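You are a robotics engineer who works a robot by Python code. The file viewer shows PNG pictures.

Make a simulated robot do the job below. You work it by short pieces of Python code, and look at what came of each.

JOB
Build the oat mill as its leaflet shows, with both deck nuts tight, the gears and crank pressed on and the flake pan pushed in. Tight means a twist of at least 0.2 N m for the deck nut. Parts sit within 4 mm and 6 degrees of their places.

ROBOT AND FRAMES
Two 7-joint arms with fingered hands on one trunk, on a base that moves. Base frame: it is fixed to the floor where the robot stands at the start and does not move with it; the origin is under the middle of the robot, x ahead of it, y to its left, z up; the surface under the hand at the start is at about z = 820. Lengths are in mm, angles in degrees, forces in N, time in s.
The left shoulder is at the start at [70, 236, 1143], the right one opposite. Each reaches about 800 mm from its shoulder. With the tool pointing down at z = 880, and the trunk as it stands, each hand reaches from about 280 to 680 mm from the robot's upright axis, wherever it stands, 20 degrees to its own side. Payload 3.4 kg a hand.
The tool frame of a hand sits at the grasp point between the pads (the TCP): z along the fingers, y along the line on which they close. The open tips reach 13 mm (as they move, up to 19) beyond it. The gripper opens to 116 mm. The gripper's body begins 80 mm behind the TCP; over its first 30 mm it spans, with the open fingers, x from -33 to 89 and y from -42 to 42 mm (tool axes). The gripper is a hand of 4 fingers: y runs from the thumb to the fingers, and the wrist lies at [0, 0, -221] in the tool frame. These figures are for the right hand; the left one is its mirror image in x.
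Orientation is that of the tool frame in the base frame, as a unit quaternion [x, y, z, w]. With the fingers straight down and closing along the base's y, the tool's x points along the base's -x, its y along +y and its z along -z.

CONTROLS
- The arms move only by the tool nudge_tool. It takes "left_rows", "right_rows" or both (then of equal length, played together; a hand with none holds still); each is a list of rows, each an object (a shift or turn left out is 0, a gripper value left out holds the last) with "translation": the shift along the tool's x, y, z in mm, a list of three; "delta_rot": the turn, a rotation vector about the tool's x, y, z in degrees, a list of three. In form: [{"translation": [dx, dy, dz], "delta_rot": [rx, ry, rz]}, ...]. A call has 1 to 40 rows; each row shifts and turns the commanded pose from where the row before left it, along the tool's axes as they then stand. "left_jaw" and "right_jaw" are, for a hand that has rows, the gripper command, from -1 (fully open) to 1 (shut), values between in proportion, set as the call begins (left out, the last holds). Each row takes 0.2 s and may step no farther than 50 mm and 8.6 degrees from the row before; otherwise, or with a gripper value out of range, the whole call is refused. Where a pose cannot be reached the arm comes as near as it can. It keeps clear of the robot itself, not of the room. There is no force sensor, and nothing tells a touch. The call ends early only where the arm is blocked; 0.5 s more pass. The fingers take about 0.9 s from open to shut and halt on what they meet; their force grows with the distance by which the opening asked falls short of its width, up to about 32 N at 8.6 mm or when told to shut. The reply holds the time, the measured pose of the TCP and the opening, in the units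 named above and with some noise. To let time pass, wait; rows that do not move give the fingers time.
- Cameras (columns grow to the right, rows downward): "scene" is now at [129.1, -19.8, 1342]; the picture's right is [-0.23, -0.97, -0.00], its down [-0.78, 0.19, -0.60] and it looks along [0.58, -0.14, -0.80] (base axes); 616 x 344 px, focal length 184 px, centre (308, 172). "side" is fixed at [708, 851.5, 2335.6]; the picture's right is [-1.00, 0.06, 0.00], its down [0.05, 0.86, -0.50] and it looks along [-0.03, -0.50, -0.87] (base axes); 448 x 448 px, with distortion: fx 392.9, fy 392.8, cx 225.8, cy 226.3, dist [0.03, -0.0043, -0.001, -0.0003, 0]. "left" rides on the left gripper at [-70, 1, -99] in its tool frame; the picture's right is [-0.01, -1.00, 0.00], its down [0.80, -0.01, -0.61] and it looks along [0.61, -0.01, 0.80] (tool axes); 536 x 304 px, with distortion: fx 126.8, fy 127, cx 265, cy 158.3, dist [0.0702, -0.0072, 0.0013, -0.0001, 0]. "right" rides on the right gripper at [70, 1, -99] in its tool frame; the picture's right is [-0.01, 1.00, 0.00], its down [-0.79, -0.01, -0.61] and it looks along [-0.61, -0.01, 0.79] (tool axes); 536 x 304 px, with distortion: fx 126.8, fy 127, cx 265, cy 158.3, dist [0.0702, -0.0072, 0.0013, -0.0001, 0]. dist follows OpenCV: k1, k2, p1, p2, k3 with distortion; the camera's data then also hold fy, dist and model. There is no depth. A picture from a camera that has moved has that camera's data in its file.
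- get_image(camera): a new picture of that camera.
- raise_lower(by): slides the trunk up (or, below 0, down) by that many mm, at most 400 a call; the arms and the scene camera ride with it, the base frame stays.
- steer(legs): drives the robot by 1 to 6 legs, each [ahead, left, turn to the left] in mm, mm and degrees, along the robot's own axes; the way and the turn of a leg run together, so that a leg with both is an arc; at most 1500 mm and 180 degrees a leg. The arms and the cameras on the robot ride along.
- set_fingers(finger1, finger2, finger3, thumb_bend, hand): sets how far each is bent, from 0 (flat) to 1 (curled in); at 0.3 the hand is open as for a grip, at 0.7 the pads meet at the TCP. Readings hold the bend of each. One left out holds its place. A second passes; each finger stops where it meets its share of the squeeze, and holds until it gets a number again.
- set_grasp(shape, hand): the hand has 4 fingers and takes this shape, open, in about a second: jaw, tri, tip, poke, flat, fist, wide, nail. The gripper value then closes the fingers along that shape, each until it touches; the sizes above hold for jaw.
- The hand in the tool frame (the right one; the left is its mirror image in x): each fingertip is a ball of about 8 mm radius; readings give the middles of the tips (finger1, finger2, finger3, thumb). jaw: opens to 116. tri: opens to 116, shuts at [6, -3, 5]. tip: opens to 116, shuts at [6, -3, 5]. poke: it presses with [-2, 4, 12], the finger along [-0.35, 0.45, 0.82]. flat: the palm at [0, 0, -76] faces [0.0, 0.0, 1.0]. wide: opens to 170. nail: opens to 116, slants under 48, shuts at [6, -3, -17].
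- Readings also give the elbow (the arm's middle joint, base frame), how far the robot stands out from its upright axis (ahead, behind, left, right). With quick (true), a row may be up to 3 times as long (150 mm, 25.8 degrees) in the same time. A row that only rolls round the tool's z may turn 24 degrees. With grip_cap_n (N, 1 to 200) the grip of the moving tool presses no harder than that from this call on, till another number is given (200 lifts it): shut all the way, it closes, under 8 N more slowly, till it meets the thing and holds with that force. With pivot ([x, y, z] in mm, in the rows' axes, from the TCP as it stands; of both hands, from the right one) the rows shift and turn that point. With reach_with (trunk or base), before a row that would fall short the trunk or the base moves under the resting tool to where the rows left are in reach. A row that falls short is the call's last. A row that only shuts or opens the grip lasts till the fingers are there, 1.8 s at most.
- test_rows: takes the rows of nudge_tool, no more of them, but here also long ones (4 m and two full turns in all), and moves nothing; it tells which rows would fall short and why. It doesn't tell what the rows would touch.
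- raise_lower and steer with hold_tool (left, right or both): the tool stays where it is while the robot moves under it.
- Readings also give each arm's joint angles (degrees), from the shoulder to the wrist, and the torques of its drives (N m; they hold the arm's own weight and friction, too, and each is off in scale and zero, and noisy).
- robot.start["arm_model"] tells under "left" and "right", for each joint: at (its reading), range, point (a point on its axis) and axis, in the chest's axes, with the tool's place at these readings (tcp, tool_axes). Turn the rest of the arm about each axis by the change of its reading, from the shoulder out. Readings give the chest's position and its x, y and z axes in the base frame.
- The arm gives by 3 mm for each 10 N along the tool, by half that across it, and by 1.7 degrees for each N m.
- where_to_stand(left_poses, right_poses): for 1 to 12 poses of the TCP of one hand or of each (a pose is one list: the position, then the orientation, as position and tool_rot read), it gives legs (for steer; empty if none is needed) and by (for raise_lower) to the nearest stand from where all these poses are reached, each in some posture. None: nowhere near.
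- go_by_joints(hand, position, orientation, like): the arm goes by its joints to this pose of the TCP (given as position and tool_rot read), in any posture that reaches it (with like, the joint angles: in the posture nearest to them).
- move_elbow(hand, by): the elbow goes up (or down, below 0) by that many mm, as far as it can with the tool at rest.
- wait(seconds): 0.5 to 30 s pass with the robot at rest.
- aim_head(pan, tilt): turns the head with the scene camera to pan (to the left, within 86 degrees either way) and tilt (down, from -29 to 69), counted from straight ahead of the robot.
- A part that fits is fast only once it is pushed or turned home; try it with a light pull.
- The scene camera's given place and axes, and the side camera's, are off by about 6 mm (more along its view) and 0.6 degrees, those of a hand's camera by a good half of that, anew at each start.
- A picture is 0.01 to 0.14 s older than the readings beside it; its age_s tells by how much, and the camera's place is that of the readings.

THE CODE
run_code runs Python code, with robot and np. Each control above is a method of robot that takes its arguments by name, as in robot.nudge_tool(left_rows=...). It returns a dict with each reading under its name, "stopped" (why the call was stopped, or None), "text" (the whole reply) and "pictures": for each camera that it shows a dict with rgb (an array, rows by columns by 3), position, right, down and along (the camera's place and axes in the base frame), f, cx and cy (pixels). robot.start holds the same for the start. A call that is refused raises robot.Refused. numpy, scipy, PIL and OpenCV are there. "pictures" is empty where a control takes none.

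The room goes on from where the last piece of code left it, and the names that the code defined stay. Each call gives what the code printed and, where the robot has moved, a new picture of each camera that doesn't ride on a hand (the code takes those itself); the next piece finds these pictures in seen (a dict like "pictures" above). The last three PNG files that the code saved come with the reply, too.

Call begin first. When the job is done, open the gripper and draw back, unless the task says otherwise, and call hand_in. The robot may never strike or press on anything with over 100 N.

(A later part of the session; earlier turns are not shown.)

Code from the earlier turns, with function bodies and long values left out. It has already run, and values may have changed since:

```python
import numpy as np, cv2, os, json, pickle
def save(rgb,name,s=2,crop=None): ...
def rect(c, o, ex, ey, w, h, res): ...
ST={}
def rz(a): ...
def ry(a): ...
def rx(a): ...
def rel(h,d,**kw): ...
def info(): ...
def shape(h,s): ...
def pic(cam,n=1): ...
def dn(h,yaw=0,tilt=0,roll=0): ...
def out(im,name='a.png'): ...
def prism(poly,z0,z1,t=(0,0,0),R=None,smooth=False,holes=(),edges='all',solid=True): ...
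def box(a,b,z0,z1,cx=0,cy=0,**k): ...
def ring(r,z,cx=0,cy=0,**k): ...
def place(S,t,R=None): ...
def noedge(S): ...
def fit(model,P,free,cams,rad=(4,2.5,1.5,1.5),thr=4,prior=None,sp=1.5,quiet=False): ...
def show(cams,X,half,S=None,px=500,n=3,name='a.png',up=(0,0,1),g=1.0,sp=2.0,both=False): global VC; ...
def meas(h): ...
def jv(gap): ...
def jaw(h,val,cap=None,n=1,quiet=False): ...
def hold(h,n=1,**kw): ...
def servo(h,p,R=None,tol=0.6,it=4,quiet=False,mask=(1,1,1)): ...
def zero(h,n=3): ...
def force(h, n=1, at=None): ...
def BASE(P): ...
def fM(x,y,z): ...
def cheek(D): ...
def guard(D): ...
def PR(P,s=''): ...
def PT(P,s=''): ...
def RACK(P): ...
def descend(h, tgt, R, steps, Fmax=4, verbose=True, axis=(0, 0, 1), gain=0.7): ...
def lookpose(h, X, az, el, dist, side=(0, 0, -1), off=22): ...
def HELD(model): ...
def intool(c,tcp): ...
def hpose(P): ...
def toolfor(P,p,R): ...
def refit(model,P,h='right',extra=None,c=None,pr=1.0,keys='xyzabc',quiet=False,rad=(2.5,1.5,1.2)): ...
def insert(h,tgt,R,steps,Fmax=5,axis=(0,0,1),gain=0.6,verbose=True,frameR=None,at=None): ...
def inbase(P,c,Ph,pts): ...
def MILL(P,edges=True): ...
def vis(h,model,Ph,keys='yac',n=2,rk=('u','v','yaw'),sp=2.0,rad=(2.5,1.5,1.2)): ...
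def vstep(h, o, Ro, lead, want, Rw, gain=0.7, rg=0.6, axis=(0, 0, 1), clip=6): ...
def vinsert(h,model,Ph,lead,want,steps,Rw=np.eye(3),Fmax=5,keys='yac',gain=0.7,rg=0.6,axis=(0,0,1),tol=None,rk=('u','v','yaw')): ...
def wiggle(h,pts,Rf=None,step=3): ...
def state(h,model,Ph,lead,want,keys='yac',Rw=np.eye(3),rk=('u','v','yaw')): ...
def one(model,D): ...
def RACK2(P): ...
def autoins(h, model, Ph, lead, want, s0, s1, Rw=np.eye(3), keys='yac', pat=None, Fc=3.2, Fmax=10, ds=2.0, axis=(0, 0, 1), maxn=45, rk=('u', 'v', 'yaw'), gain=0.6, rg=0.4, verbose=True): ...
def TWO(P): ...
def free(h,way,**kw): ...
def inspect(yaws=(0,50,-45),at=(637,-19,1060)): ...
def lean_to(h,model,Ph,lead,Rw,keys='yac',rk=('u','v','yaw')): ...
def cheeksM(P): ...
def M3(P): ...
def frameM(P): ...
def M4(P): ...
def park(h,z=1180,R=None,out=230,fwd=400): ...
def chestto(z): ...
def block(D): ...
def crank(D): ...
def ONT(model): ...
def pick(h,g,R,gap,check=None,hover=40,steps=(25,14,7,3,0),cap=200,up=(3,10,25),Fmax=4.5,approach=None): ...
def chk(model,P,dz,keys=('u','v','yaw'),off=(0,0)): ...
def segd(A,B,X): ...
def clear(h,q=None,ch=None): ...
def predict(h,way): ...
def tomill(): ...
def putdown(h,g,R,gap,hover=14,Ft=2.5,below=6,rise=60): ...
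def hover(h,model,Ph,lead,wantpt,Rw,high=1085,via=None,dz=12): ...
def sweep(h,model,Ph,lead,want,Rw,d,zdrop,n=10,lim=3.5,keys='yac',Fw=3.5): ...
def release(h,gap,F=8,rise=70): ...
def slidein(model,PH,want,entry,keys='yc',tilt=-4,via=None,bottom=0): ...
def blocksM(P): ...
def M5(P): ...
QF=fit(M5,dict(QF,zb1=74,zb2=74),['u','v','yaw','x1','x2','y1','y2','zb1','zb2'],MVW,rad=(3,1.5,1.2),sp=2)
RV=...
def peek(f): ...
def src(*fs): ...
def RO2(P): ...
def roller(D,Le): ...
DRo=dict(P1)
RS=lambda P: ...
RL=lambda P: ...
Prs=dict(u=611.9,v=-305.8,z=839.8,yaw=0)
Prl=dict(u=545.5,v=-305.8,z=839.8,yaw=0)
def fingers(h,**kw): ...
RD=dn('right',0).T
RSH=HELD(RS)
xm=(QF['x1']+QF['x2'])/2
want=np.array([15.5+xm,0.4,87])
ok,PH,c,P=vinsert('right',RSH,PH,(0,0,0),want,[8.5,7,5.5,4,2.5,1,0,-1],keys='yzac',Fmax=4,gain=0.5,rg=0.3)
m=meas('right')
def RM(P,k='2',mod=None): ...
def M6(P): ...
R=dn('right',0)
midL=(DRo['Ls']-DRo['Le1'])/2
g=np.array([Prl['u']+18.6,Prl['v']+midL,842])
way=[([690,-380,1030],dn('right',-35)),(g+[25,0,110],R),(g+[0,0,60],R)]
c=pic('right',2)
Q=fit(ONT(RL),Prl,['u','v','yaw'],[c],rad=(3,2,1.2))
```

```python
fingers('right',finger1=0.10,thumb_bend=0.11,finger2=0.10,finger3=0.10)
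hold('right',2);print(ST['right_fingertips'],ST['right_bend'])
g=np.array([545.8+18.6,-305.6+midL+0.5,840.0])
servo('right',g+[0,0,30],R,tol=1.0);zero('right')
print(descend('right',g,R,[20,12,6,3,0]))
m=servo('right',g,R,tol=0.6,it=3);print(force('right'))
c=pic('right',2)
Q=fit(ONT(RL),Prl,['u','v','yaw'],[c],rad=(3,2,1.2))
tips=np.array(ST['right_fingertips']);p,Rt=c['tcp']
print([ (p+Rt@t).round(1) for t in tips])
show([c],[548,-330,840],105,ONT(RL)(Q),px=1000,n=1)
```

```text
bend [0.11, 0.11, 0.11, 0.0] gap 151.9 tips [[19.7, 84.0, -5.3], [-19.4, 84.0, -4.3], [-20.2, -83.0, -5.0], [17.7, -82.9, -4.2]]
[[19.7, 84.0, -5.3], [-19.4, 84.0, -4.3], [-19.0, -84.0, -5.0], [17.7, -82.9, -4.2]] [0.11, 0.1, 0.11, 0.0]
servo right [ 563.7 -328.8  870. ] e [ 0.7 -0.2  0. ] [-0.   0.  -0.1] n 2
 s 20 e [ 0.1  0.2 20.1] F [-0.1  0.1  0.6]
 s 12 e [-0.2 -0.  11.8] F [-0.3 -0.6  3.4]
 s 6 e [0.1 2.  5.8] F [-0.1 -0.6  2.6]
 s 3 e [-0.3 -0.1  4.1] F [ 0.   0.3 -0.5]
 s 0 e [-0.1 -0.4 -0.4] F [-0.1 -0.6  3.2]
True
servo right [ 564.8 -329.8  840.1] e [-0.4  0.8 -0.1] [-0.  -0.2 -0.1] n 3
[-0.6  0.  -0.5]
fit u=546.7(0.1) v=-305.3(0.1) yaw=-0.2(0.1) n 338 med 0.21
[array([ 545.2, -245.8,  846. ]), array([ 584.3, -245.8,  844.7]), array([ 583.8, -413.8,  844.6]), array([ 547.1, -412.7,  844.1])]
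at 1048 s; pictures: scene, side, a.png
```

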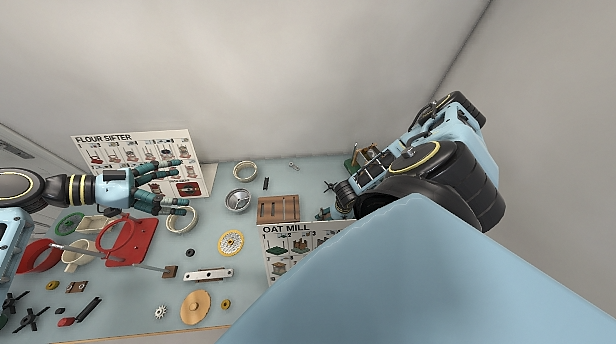

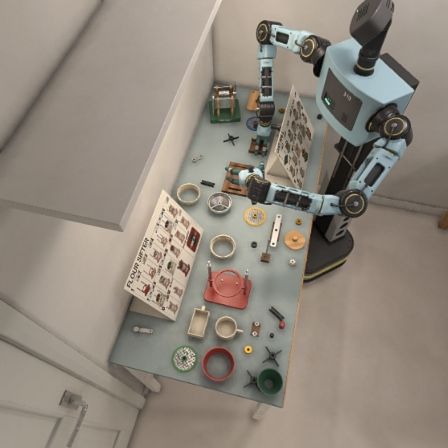

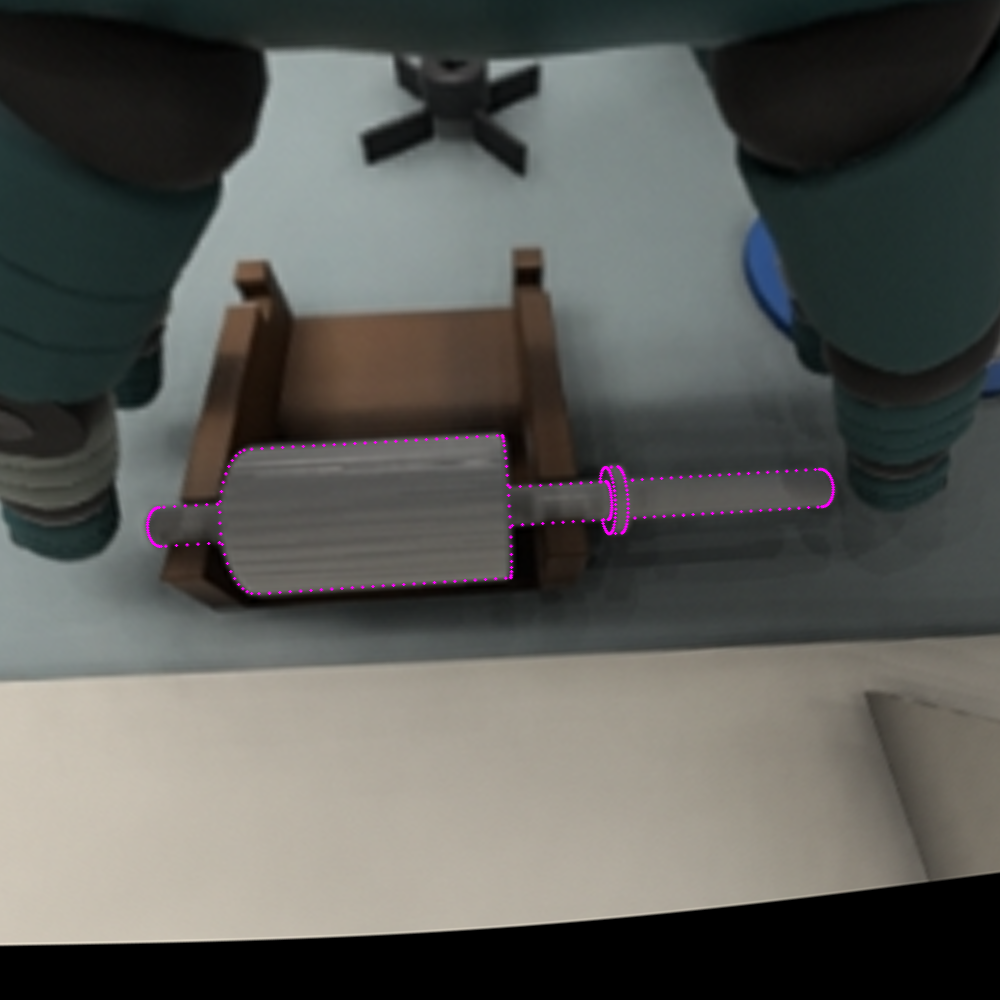

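```python
g=np.array([546.2+18.6,-329.2,838.2]);servo('right',g,R,tol=0.6,it=3);zero('right')
fingers('right',finger1=0.26,thumb_bend=0.26)
hold('right',3);print(force('right'),ST['right_fingertips'])
c0=pic('right',2);m=meas('right')
print(descend('right',m[0],R,[2,5],Fmax=10))
p,Rt=c0['tcp'];t=Rt.T@(np.array([546.2,-305.5,839.8])-p)
RLH=HELD(RL);PH=dict(x=t[0],y=t[1],z=t[2],a=0,b=0,c=0,R0=RD);print(t)
for i in range(3):
    hold('right',4);c=pic('right',2);PH=refit(RLH,PH,c=c,keys='xyzac',pr=2);print(ST['right_fingertips'],force('right'))
show([c0,c],[548,-330,843],100,place(RLH(PH),*c['tcp']),px=900,n=2)
```

```text
servo right [ 565.1 -328.5  838.3] e [-0.3 -0.7 -0.1] [0.1 0.1 0.3] n 3
bend [0.11, 0.1, 0.11, 0.3] gap 137.2 tips [[18.3, 83.2, -3.7], [-19.4, 84.0, -4.3], [-19.0, -84.0, -5.0], [19.3, -67.9, 2.9]]
[  2.2 -10.   11.4] [[18.3, 83.2, -3.7], [-19.4, 84.0, -4.3], [-19.0, -84.0, -5.0], [19.3, -67.9, 2.9]]
 s 2 e [ 0.8 -0.3  2.4] F [  2.3 -11.4   6.7]
 force stop [  2.3 -11.4   6.7]
False
[19.5 26.8  1. ]
fit x=21.1(0.3) y=27.1(0.7) z=1.3(0.6) a=-0.3(1.5) c=-1.0(0.7) n 164 med 0.16
[[18.3, 83.2, -3.7], [-19.4, 84.0, -4.3], [-19.0, -84.0, -5.0], [19.4, -67.5, 4.3]] [  1.8 -11.8   8.1]
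fit x=21.1(0.3) y=27.2(0.7) z=1.4(0.6) a=-0.3(1.3) c=-1.1(0.6) n 166 med 0.15
[[18.3, 83.2, -3.7], [-19.4, 84.0, -4.3], [-19.0, -84.0, -5.0], [19.4, -67.5, 4.3]] [  1.9 -11.8   8.3]
fit x=21.1(0.3) y=27.1(0.6) z=1.3(0.6) a=-0.4(1.3) c=-1.1(0.6) n 166 med 0.14
[[18.3, 83.2, -3.7], [-19.4, 84.0, -4.3], [-19.0, -84.0, -5.0], [19.4, -67.5, 4.3]] [  1.8 -11.9   8.7]
at 1057 s; pictures: scene, side, a.png
```

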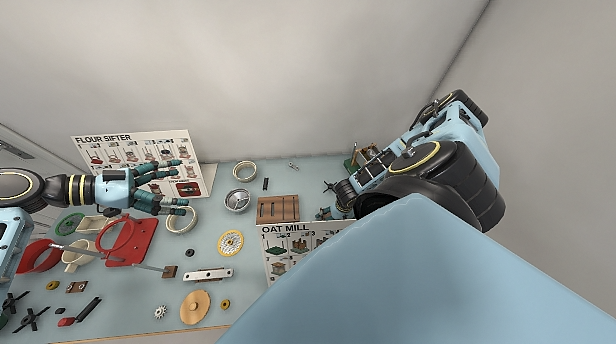

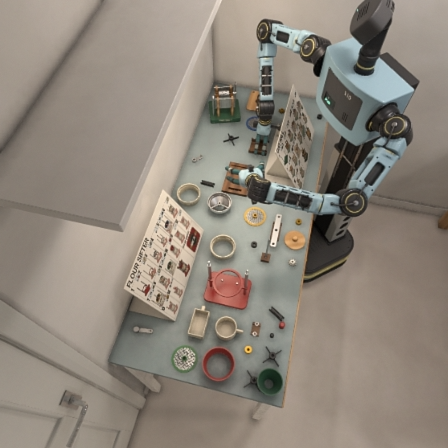

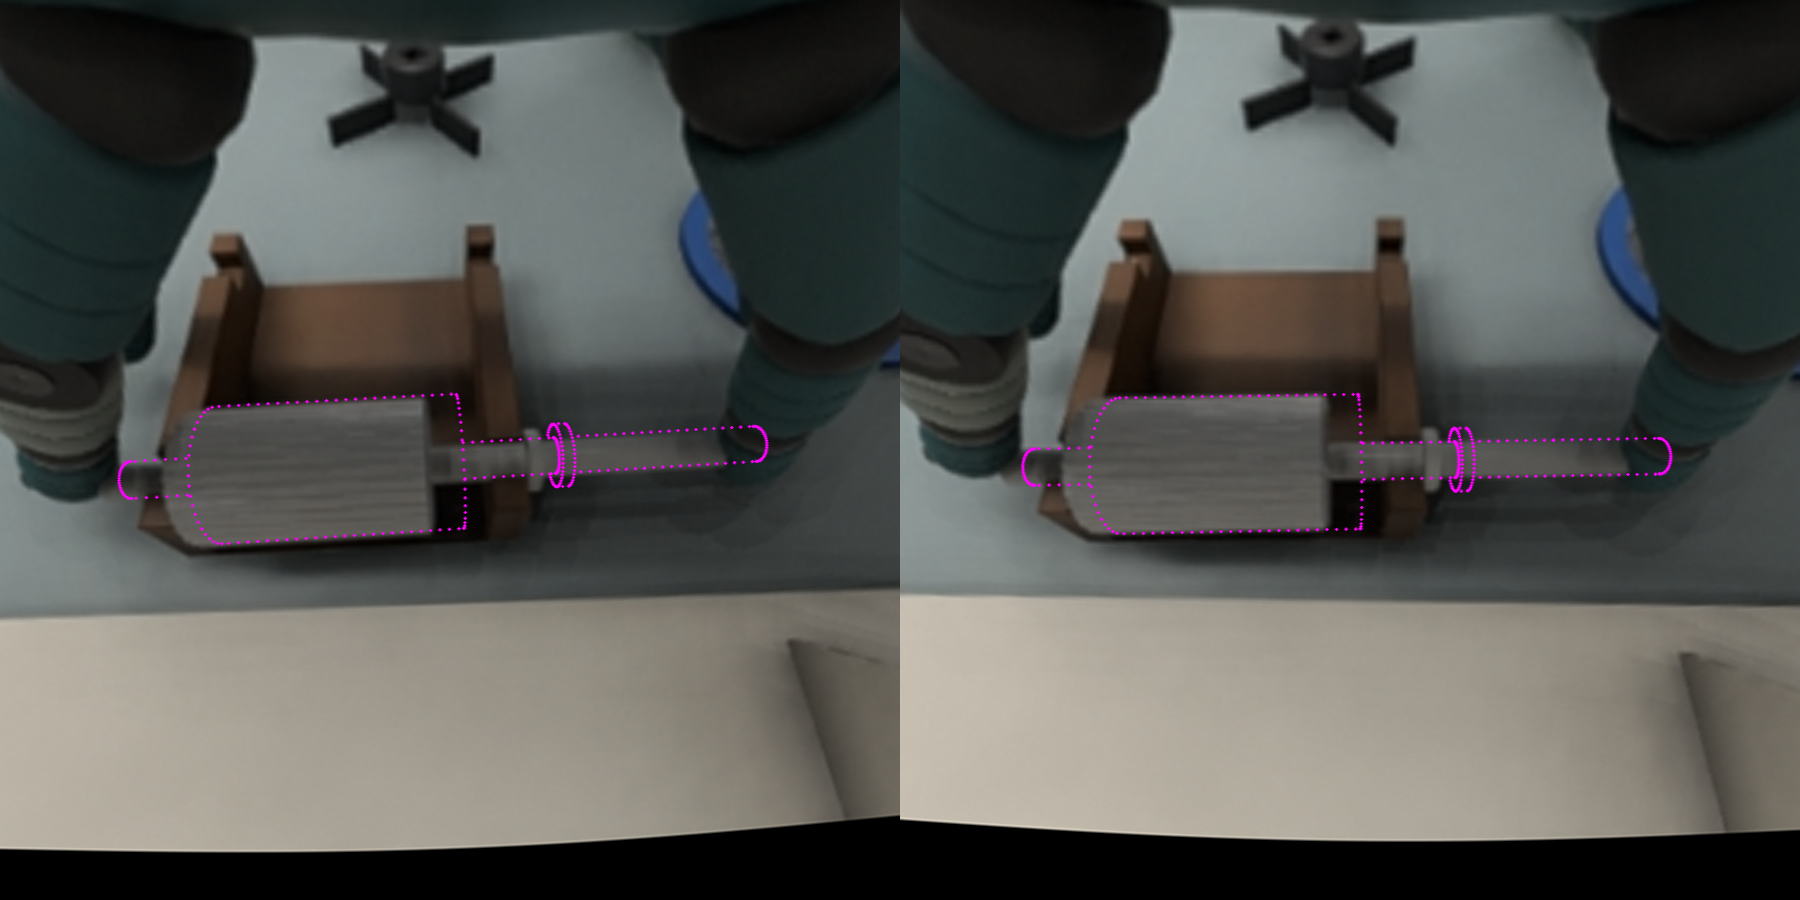

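```python
fingers('right',finger1=0.05,thumb_bend=0.11)
hold('right',2);print(force('right'),ST['right_fingertips'])
rel('right',(0,2,25),step=8,tol=15)
shape('right','wide');print(ST['right_fingertips'],ST['right_finger_gap'])
for v in (-0.82,-0.62,-0.52,-0.82):
    jaw('right',v,cap=200,n=2)
c=pic('right',2)
Q=fit(ONT(RL),dict(Prl,v=-300),['u','v','yaw'],[c],rad=(3,2,1.2))
show([c],[548,-330,840],105,ONT(RL)(Q),px=800,n=1)
```

```text
bend [0.04, 0.1, 0.11, 0.04] gap 157.5 tips [[18.9, 88.9, -9.2], [-19.4, 84.0, -4.3], [-19.0, -84.0, -5.0], [19.9, -82.9, -3.9]]
[ 0.3 -0.   0.4] [[19.2, 88.0, -7.9], [-19.4, 84.0, -4.3], [-19.0, -84.0, -5.0], [19.9, -82.9, -3.9]]
[[19.5, 95.4, -14.1], [-19.0, 92.4, -11.3], [-19.3, -93.6, -13.2], [19.0, -94.4, -13.5]] 169.0
right jaw -0.82 gap 149.1 tips [[19.0, 81.2, -3.5], [-19.1, 79.8, -3.6], [-19.0, -80.1, -4.4], [18.7, -83.2, -5.2]]
right jaw -0.62 gap 137.6 tips [[19.0, 76.0, -0.9], [-18.6, 76.8, -2.2], [-18.9, -75.8, -0.9], [18.6, -76.5, -2.5]]
right jaw -0.52 gap 128.5 tips [[19.5, 71.8, 0.8], [-18.8, 71.5, 1.3], [-19.1, -72.1, 1.5], [19.3, -72.4, 1.2]]
right jaw -0.82 gap 154.6 tips [[19.7, 84.4, -7.3], [-19.3, 84.6, -6.6], [-19.1, -85.7, -7.3], [18.4, -86.2, -7.2]]
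fit u=545.4(0.1) v=-299.2(0.2) yaw=0.5(0.2) n 336 med 0.26
at 1066 s; pictures: scene, side, a.png
```

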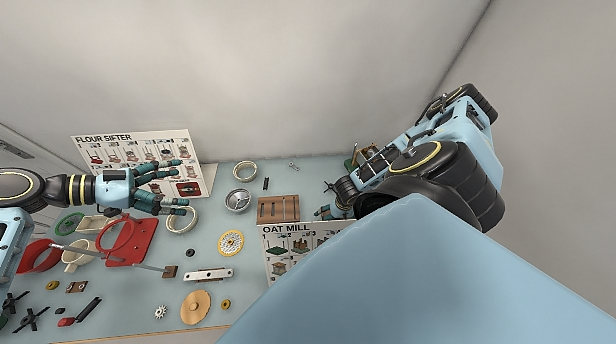

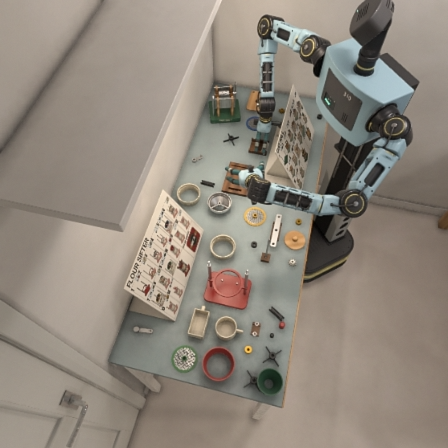

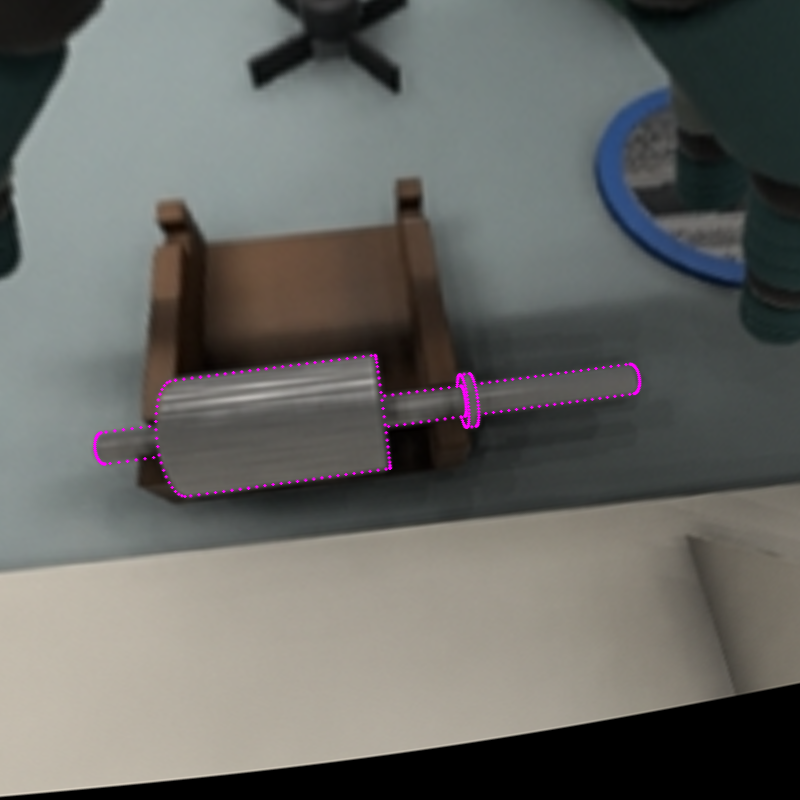

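```python
g=np.array([545.8+19,-324.2,837.9]);servo('right',g+[0,0,22],R,tol=1.0);zero('right')
print(descend('right',g,R,[14,7,3,0],Fmax=5))
servo('right',g,R,tol=0.6,it=3);zero('right')
jaw('right',-0.62,cap=200,n=2);print(force('right'))
jaw('right',-0.50,cap=200,n=3);print(force('right'))
c0=pic('right',2);m=meas('right')
print(descend('right',m[0],R,[2,5],Fmax=10))
p,Rt=c0['tcp'];t=Rt.T@(np.array([545.8,-300.3,839.8])-p)
PH=dict(x=t[0],y=t[1],z=t[2],a=0,b=0,c=0,R0=RD);print(t)
for i in range(3):
    hold('right',4);c=pic('right',2);PH=refit(RLH,PH,c=c,keys='xyzac',pr=2,rad=(4,2.5,1.5,1.2));print(ST['right_fingertips'],force('right'))
show([c0,c],[548,-325,843],100,place(RLH(PH),*c['tcp']),px=900,n=2)
```

```text
servo right [ 565.3 -324.8  859.4] e [-0.5  0.6  0.5] [-0.3 -0.3 -0.4] n 4
 s 14 e [ 0.2  1.2 14.9] F [ 0.2 -0.1  1.5]
 s 7 e [ 0.7 -0.6  7.2] F [-0.  -0.3  2.1]
 s 3 e [-0.1  0.4  3. ] F [-0.   0.7  0.1]
 s 0 e [0.4 1.1 0.6] F [ 0.1 -0.1  2.1]
True
servo right [ 565.6 -325.4  838. ] e [-0.8  1.2 -0.1] [0.2 0.3 0. ] n 3
right jaw -0.62 gap 128.7 tips [[18.6, 79.8, -2.9], [-19.0, 68.9, 2.2], [-18.6, -68.7, 2.5], [19.3, -77.0, -2.1]]
[0.2 0.6 2.1]
right jaw -0.5 gap 134.3 tips [[18.6, 78.7, -3.5], [-19.0, 70.3, 0.6], [-18.6, -65.6, 3.5], [18.6, -76.6, -2.0]]
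[ 0.4 -0.6  3.3]
 s 2 e [-0.4  0.4  0.1] F [ 0.3 -0.1  3.1]
 s 5 e [-0.  -1.   5.3] F [ 0.4 -0.4 -2.6]
True
[19.9 24.6 -1. ]
fit x=21.1(0.2) y=21.6(0.3) z=-1.6(0.5) a=-8.1(1.2) c=-1.4(0.6) n 213 med 0.17
[[20.2, 73.0, 0.9], [-19.1, 68.7, 3.8], [-18.9, -67.4, 3.3], [18.3, -71.4, 0.4]] [-0.   0.2  5.2]
fit x=21.1(0.2) y=19.4(0.5) z=-1.7(0.5) a=-8.4(1.4) c=-1.3(0.7) n 215 med 0.16
[[19.2, 70.2, 1.8], [-18.8, 64.8, 3.8], [-19.5, -62.4, 4.9], [17.9, -70.2, 2.0]] [-0.   2.5  3.6]
fit x=21.2(0.3) y=17.6(0.3) z=-2.5(0.5) a=-11.2(1.1) c=-2.4(0.5) n 221 med 0.21
[[19.4, 71.3, 1.9], [-18.4, 70.2, 1.7], [-18.9, -69.8, 2.2], [17.8, -71.8, 0.5]] [-0.  -0.5  4.7]
at 1085 s; pictures: scene, side, a.png
```

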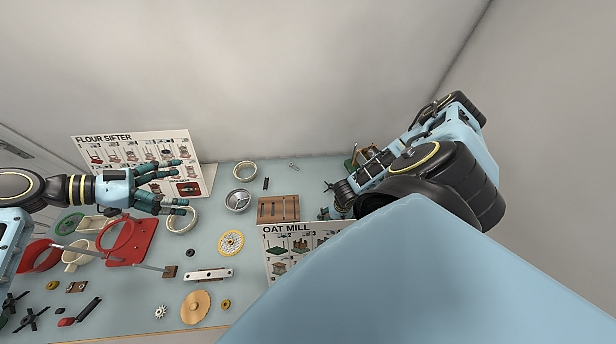

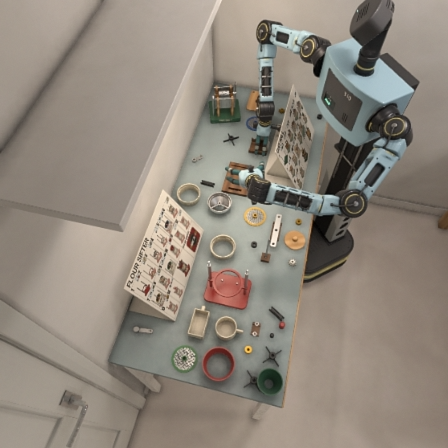

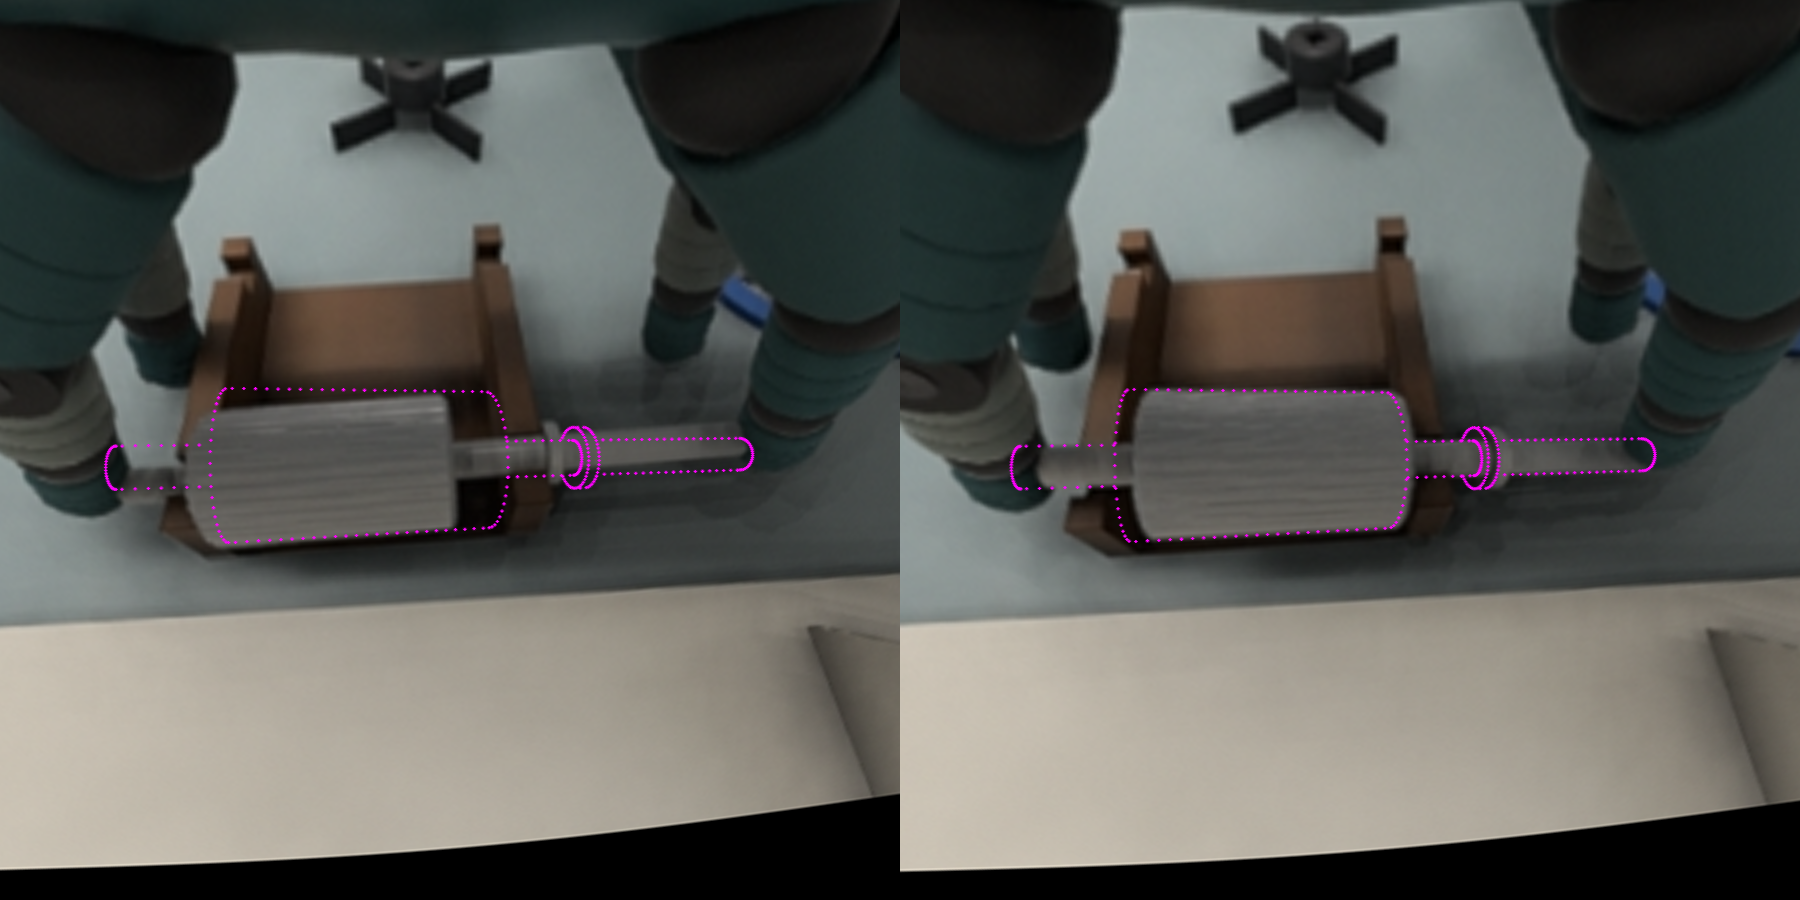

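```python
rel('right',(0,0,-3),step=2,tol=15);print(force('right'))
jaw('right',-0.7,cap=200,n=2);jaw('right',-0.95,cap=200,n=3);print(force('right'))
rel('right',(0,0,30),step=8,tol=15)
c=pic('right',2)
Q=fit(ONT(RL),dict(Prl,v=-309),['u','v','yaw'],[c],rad=(5,3,2,1.2))
show([c],[548,-330,840],105,ONT(RL)(Q),px=800,n=1)
```

```text
[ 0.1 -0.7  4.2]
right jaw -0.7 gap 144.5 tips [[18.8, 79.8, -3.6], [-19.1, 80.1, -4.7], [-18.7, -80.1, -3.5], [17.9, -81.4, -5.3]]
right jaw -0.95 gap 166.9 tips [[18.8, 90.7, -10.3], [-20.0, 91.7, -12.0], [-18.8, -91.0, -11.3], [17.6, -92.4, -11.3]]
[-0.1  0.3 -1.4]
fit u=546.9(0.2) v=-310.4(0.2) yaw=-0.5(0.2) n 329 med 0.23
at 1090 s; pictures: scene, side, a.png
```

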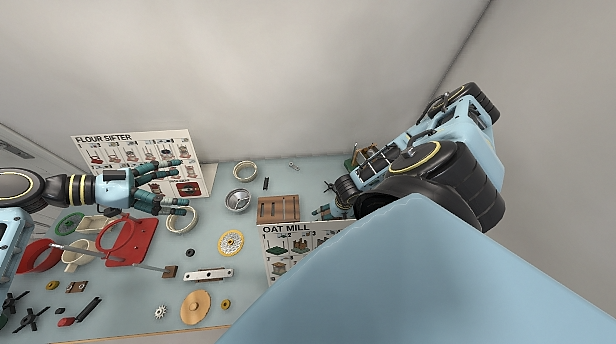

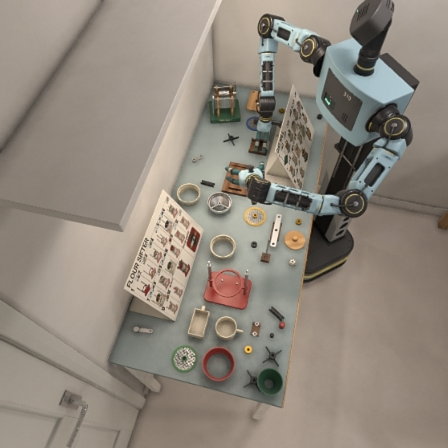

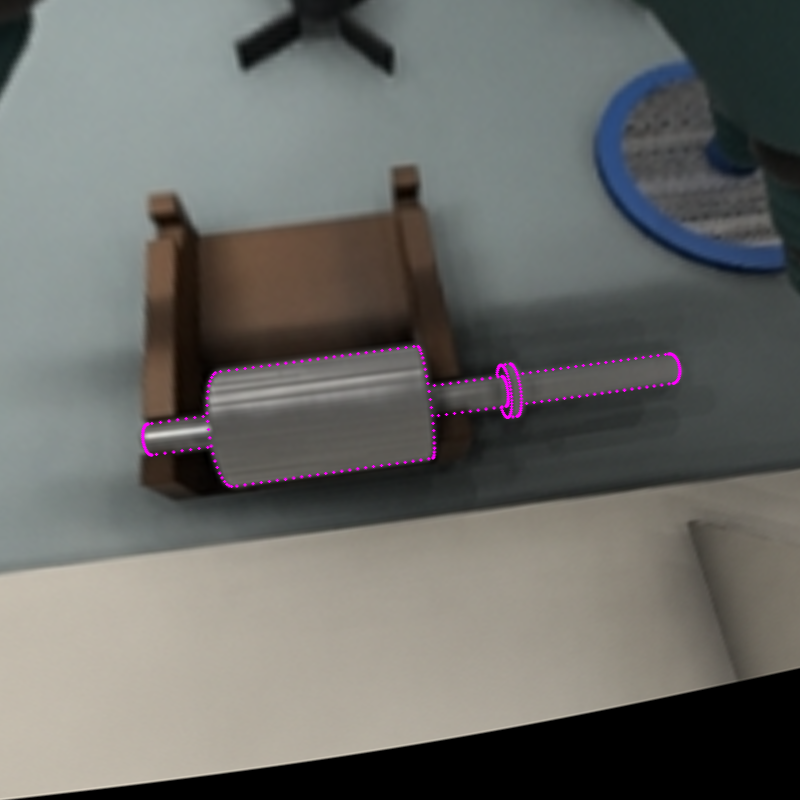

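```python
def CRA(P):
    S=[box(P['a'],P['t'],820,P['zt'],0,s*P['y']) for s in(1,-1)]
    return place(S,(P['u'],P['v'],0))+noedge(ONT(RL)(Prl)+ONT(RS)(Prs))
Pc=dict(a=42,t=4,zt=845,y=35.5,u=578.7,v=-305.5)
Pc=fit(CRA,Pc,['a','t','zt','y','u','v'],RV,rad=(3,2,1.5))
show(RV,[577,-305,842],60,CRA(Pc),px=700,n=2)
```

```text
fit a=45.2(0.4) t=3.7(0.1) zt=842.5(0.4) y=37.0(0.1) u=578.8(0.3) v=-305.6(0.1) n 1225 med 0.25
at 1090 s; pictures: a.png
```

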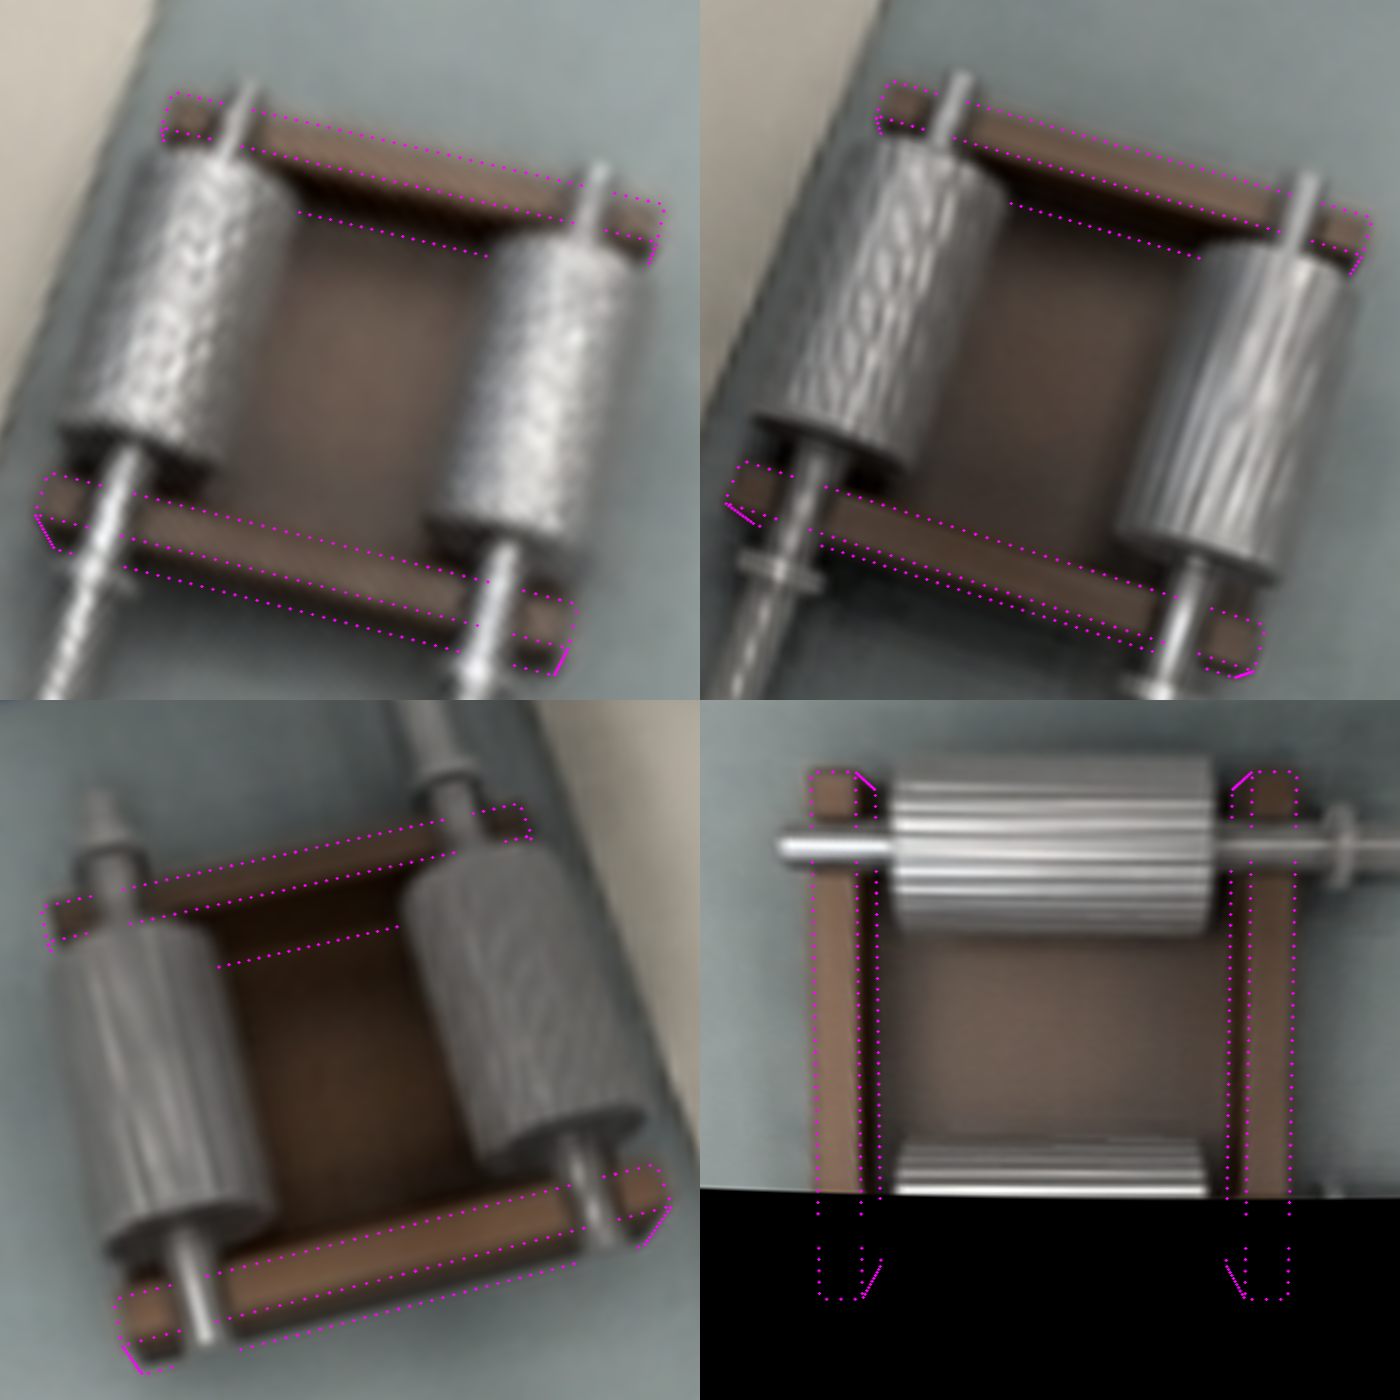

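```python
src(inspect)
rel('right',(25,0,90),step=20,tol=15)
shape('right','jaw');jaw('right',jv(50),cap=200,n=2)
free('right',[([620,-250,1060],R)])
HV=inspect(yaws=(0,50,-45))
print([ (v['position'].round(0)) for v in HV])
tips=np.array(ST['right_fingertips'])
from scipy.spatial.transform import Rotation as _R
def ballm(t,r=8):
    return place([ring(r,0)],t,ry(90))
S=sum([ballm(t) for t in tips],[])
show(HV,[0,0,-10],65,S,px=800,n=2,up=(0,0,-1))
```

```text
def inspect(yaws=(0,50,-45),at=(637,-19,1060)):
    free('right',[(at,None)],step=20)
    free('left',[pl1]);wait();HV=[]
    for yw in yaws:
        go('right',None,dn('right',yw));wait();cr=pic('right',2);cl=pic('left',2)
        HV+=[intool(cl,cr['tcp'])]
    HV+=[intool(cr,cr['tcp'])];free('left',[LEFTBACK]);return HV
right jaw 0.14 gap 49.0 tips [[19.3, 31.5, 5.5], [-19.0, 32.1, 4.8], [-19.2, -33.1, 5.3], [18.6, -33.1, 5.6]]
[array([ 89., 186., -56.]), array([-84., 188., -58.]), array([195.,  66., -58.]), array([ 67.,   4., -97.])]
at 1108 s; pictures: scene, side, a.png
```

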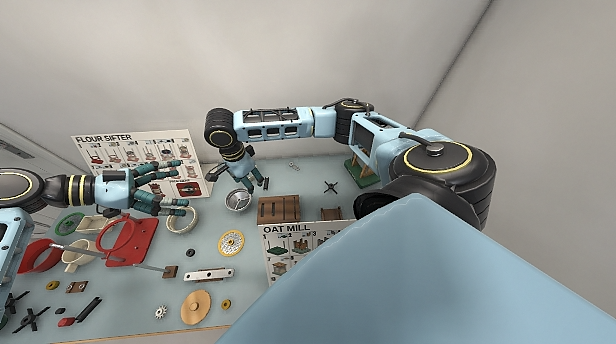

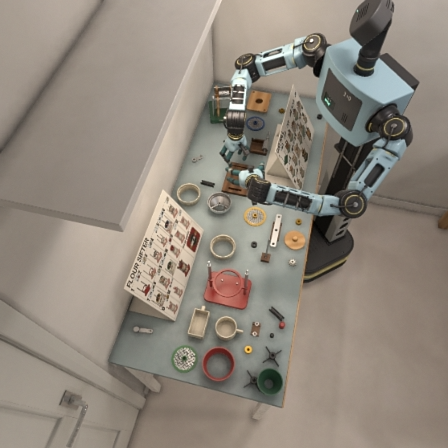

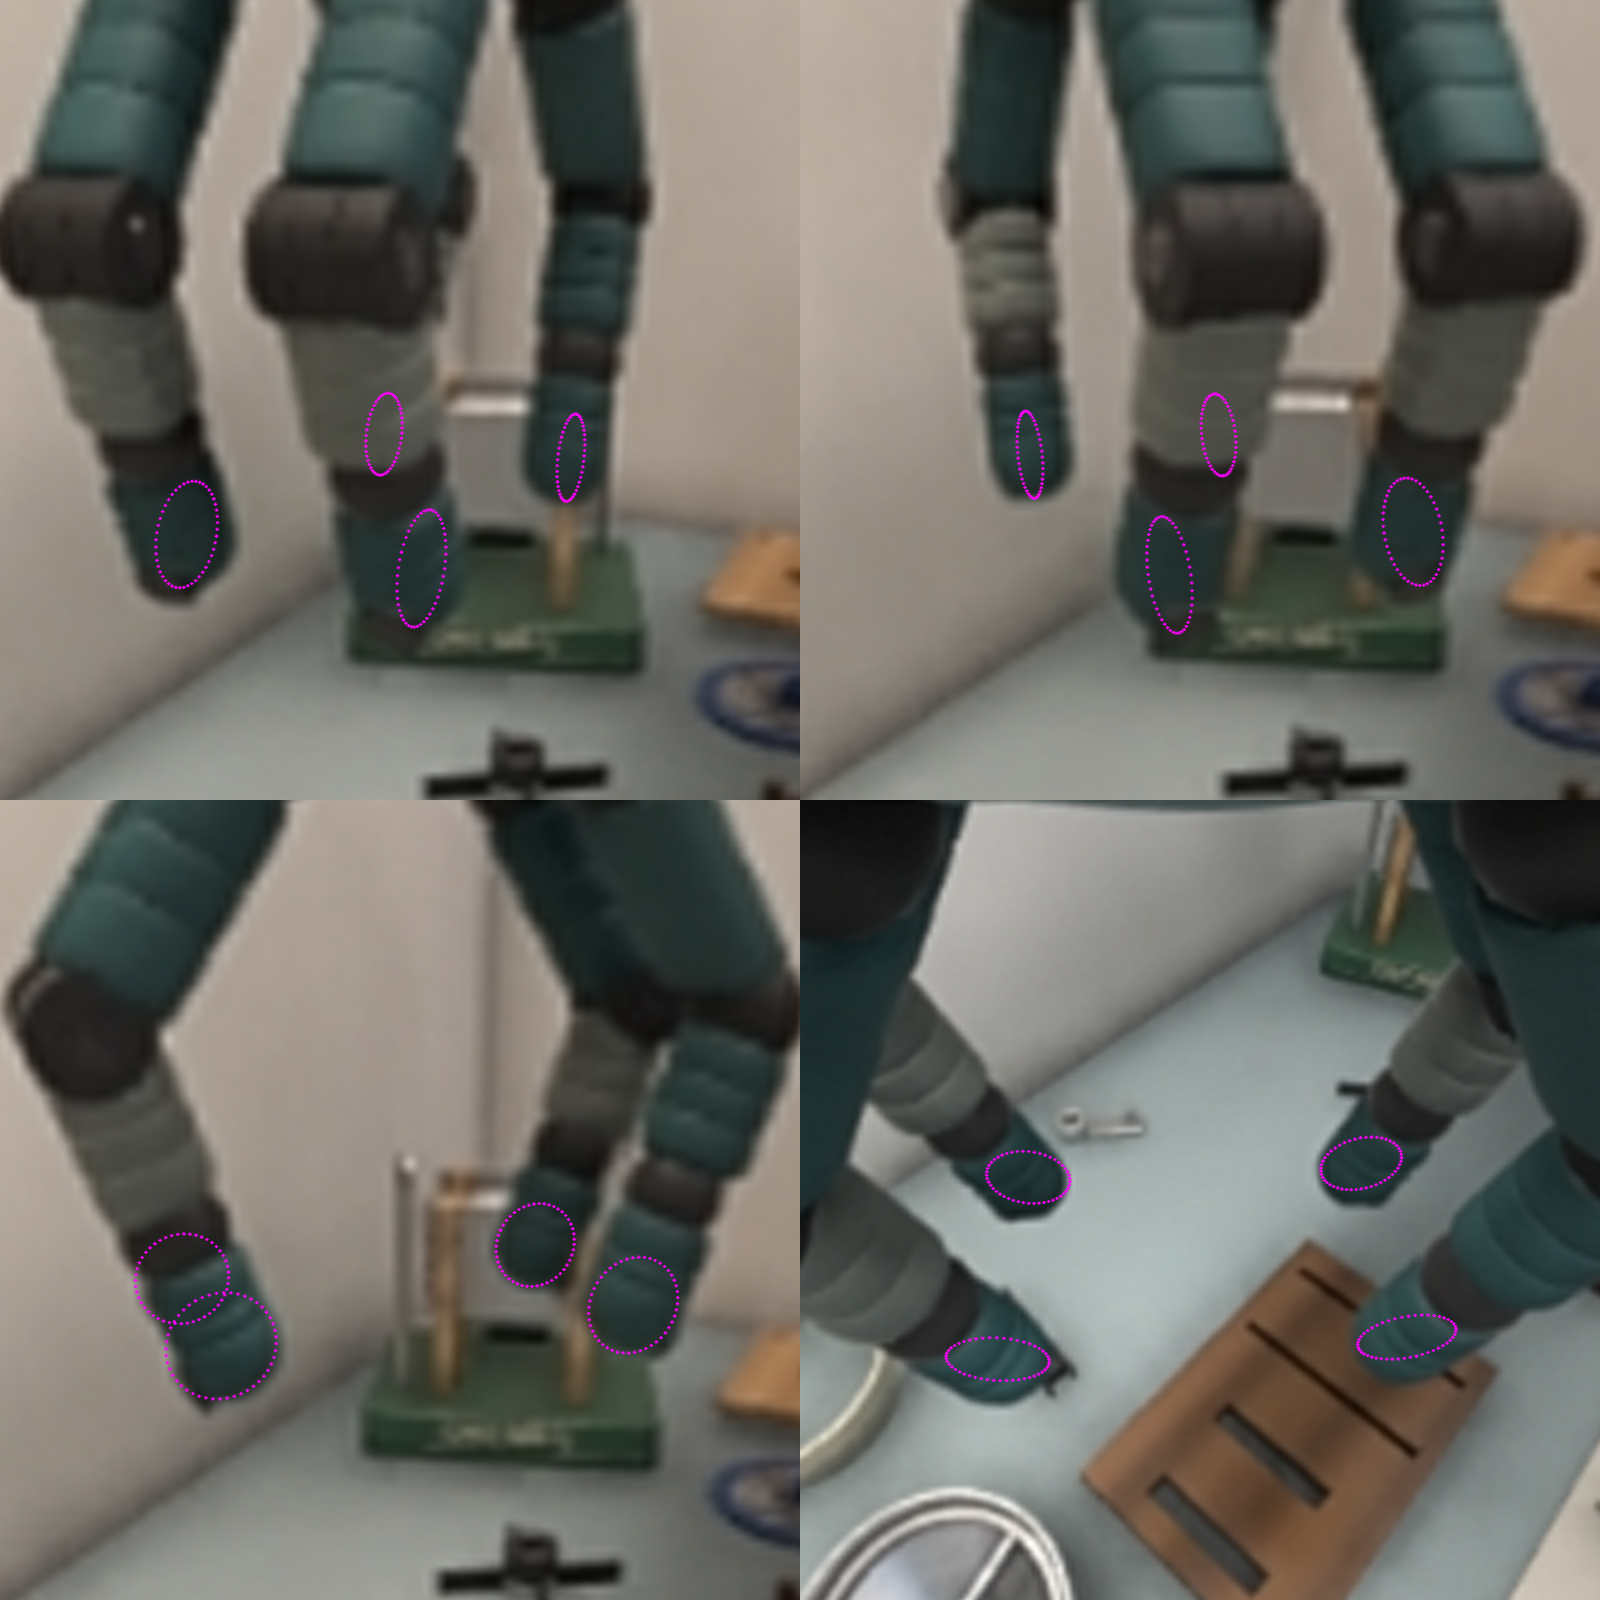

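```python
R=dn('right',-90)
g=np.array([546,-385,845])
way=[([620,-250,1040],dn('right',-60)),([600,-385,960],R)]
predict('right',way)
free('right',way,jaw=jv(24),cap=200)
c=pic('right',2)
S=[prism([(520,823),(440,1020),(440,823)],0,1,(0,-402,0),rx(90))]
Q=fit(ONT(RL),dict(Prl,v=-310.4),['u','v','yaw'],[c],rad=(3,2,1.2))
save(c['rgb'],'a.png',3)
im=rect(c,np.array([420,-402,1000.]),np.array([1.,0,0]),np.array([0,0,-1.]),160,190,0.25)
out(im,'b.png');print(im.shape)
info()
```

```text
predict True [ 29. 109. -86. 136.  55. -40.  85.] {'up': 176, 'el': 183, 'fore': 111, 'hand': 78, 'cam': 98, 'wall': 86}
fit u=547.0(0.3) v=-311.1(0.2) yaw=1.4(0.5) n 201 med 0.26
(760, 640, 3)
base [ 196.1 -216.5   40.4] chest z 1366.7 travel [-873.0, 67.0] t 1111.5
left [ 570.8  118.1 1164.3] z [0.328, -0.741, -0.586] x [0.253, -0.529, 0.81] elbow [ 197.8  233.  1249.5] q [58.3, 27.4, -52.7, 76.4, 107.8, -81.6, -158.1] gap 116.2 jaw
right [ 597.1 -383.9  959.6] z [0.001, 0.002, -1.0] x [0.006, 1.0, 0.002] elbow [ 557.1 -575.1 1419. ] q [30.9, 108.2, -87.9, 136.8, 53.5, -42.1, 86.9] gap 23.1 jaw
at 1112 s; pictures: scene, side, a.png, b.png
```

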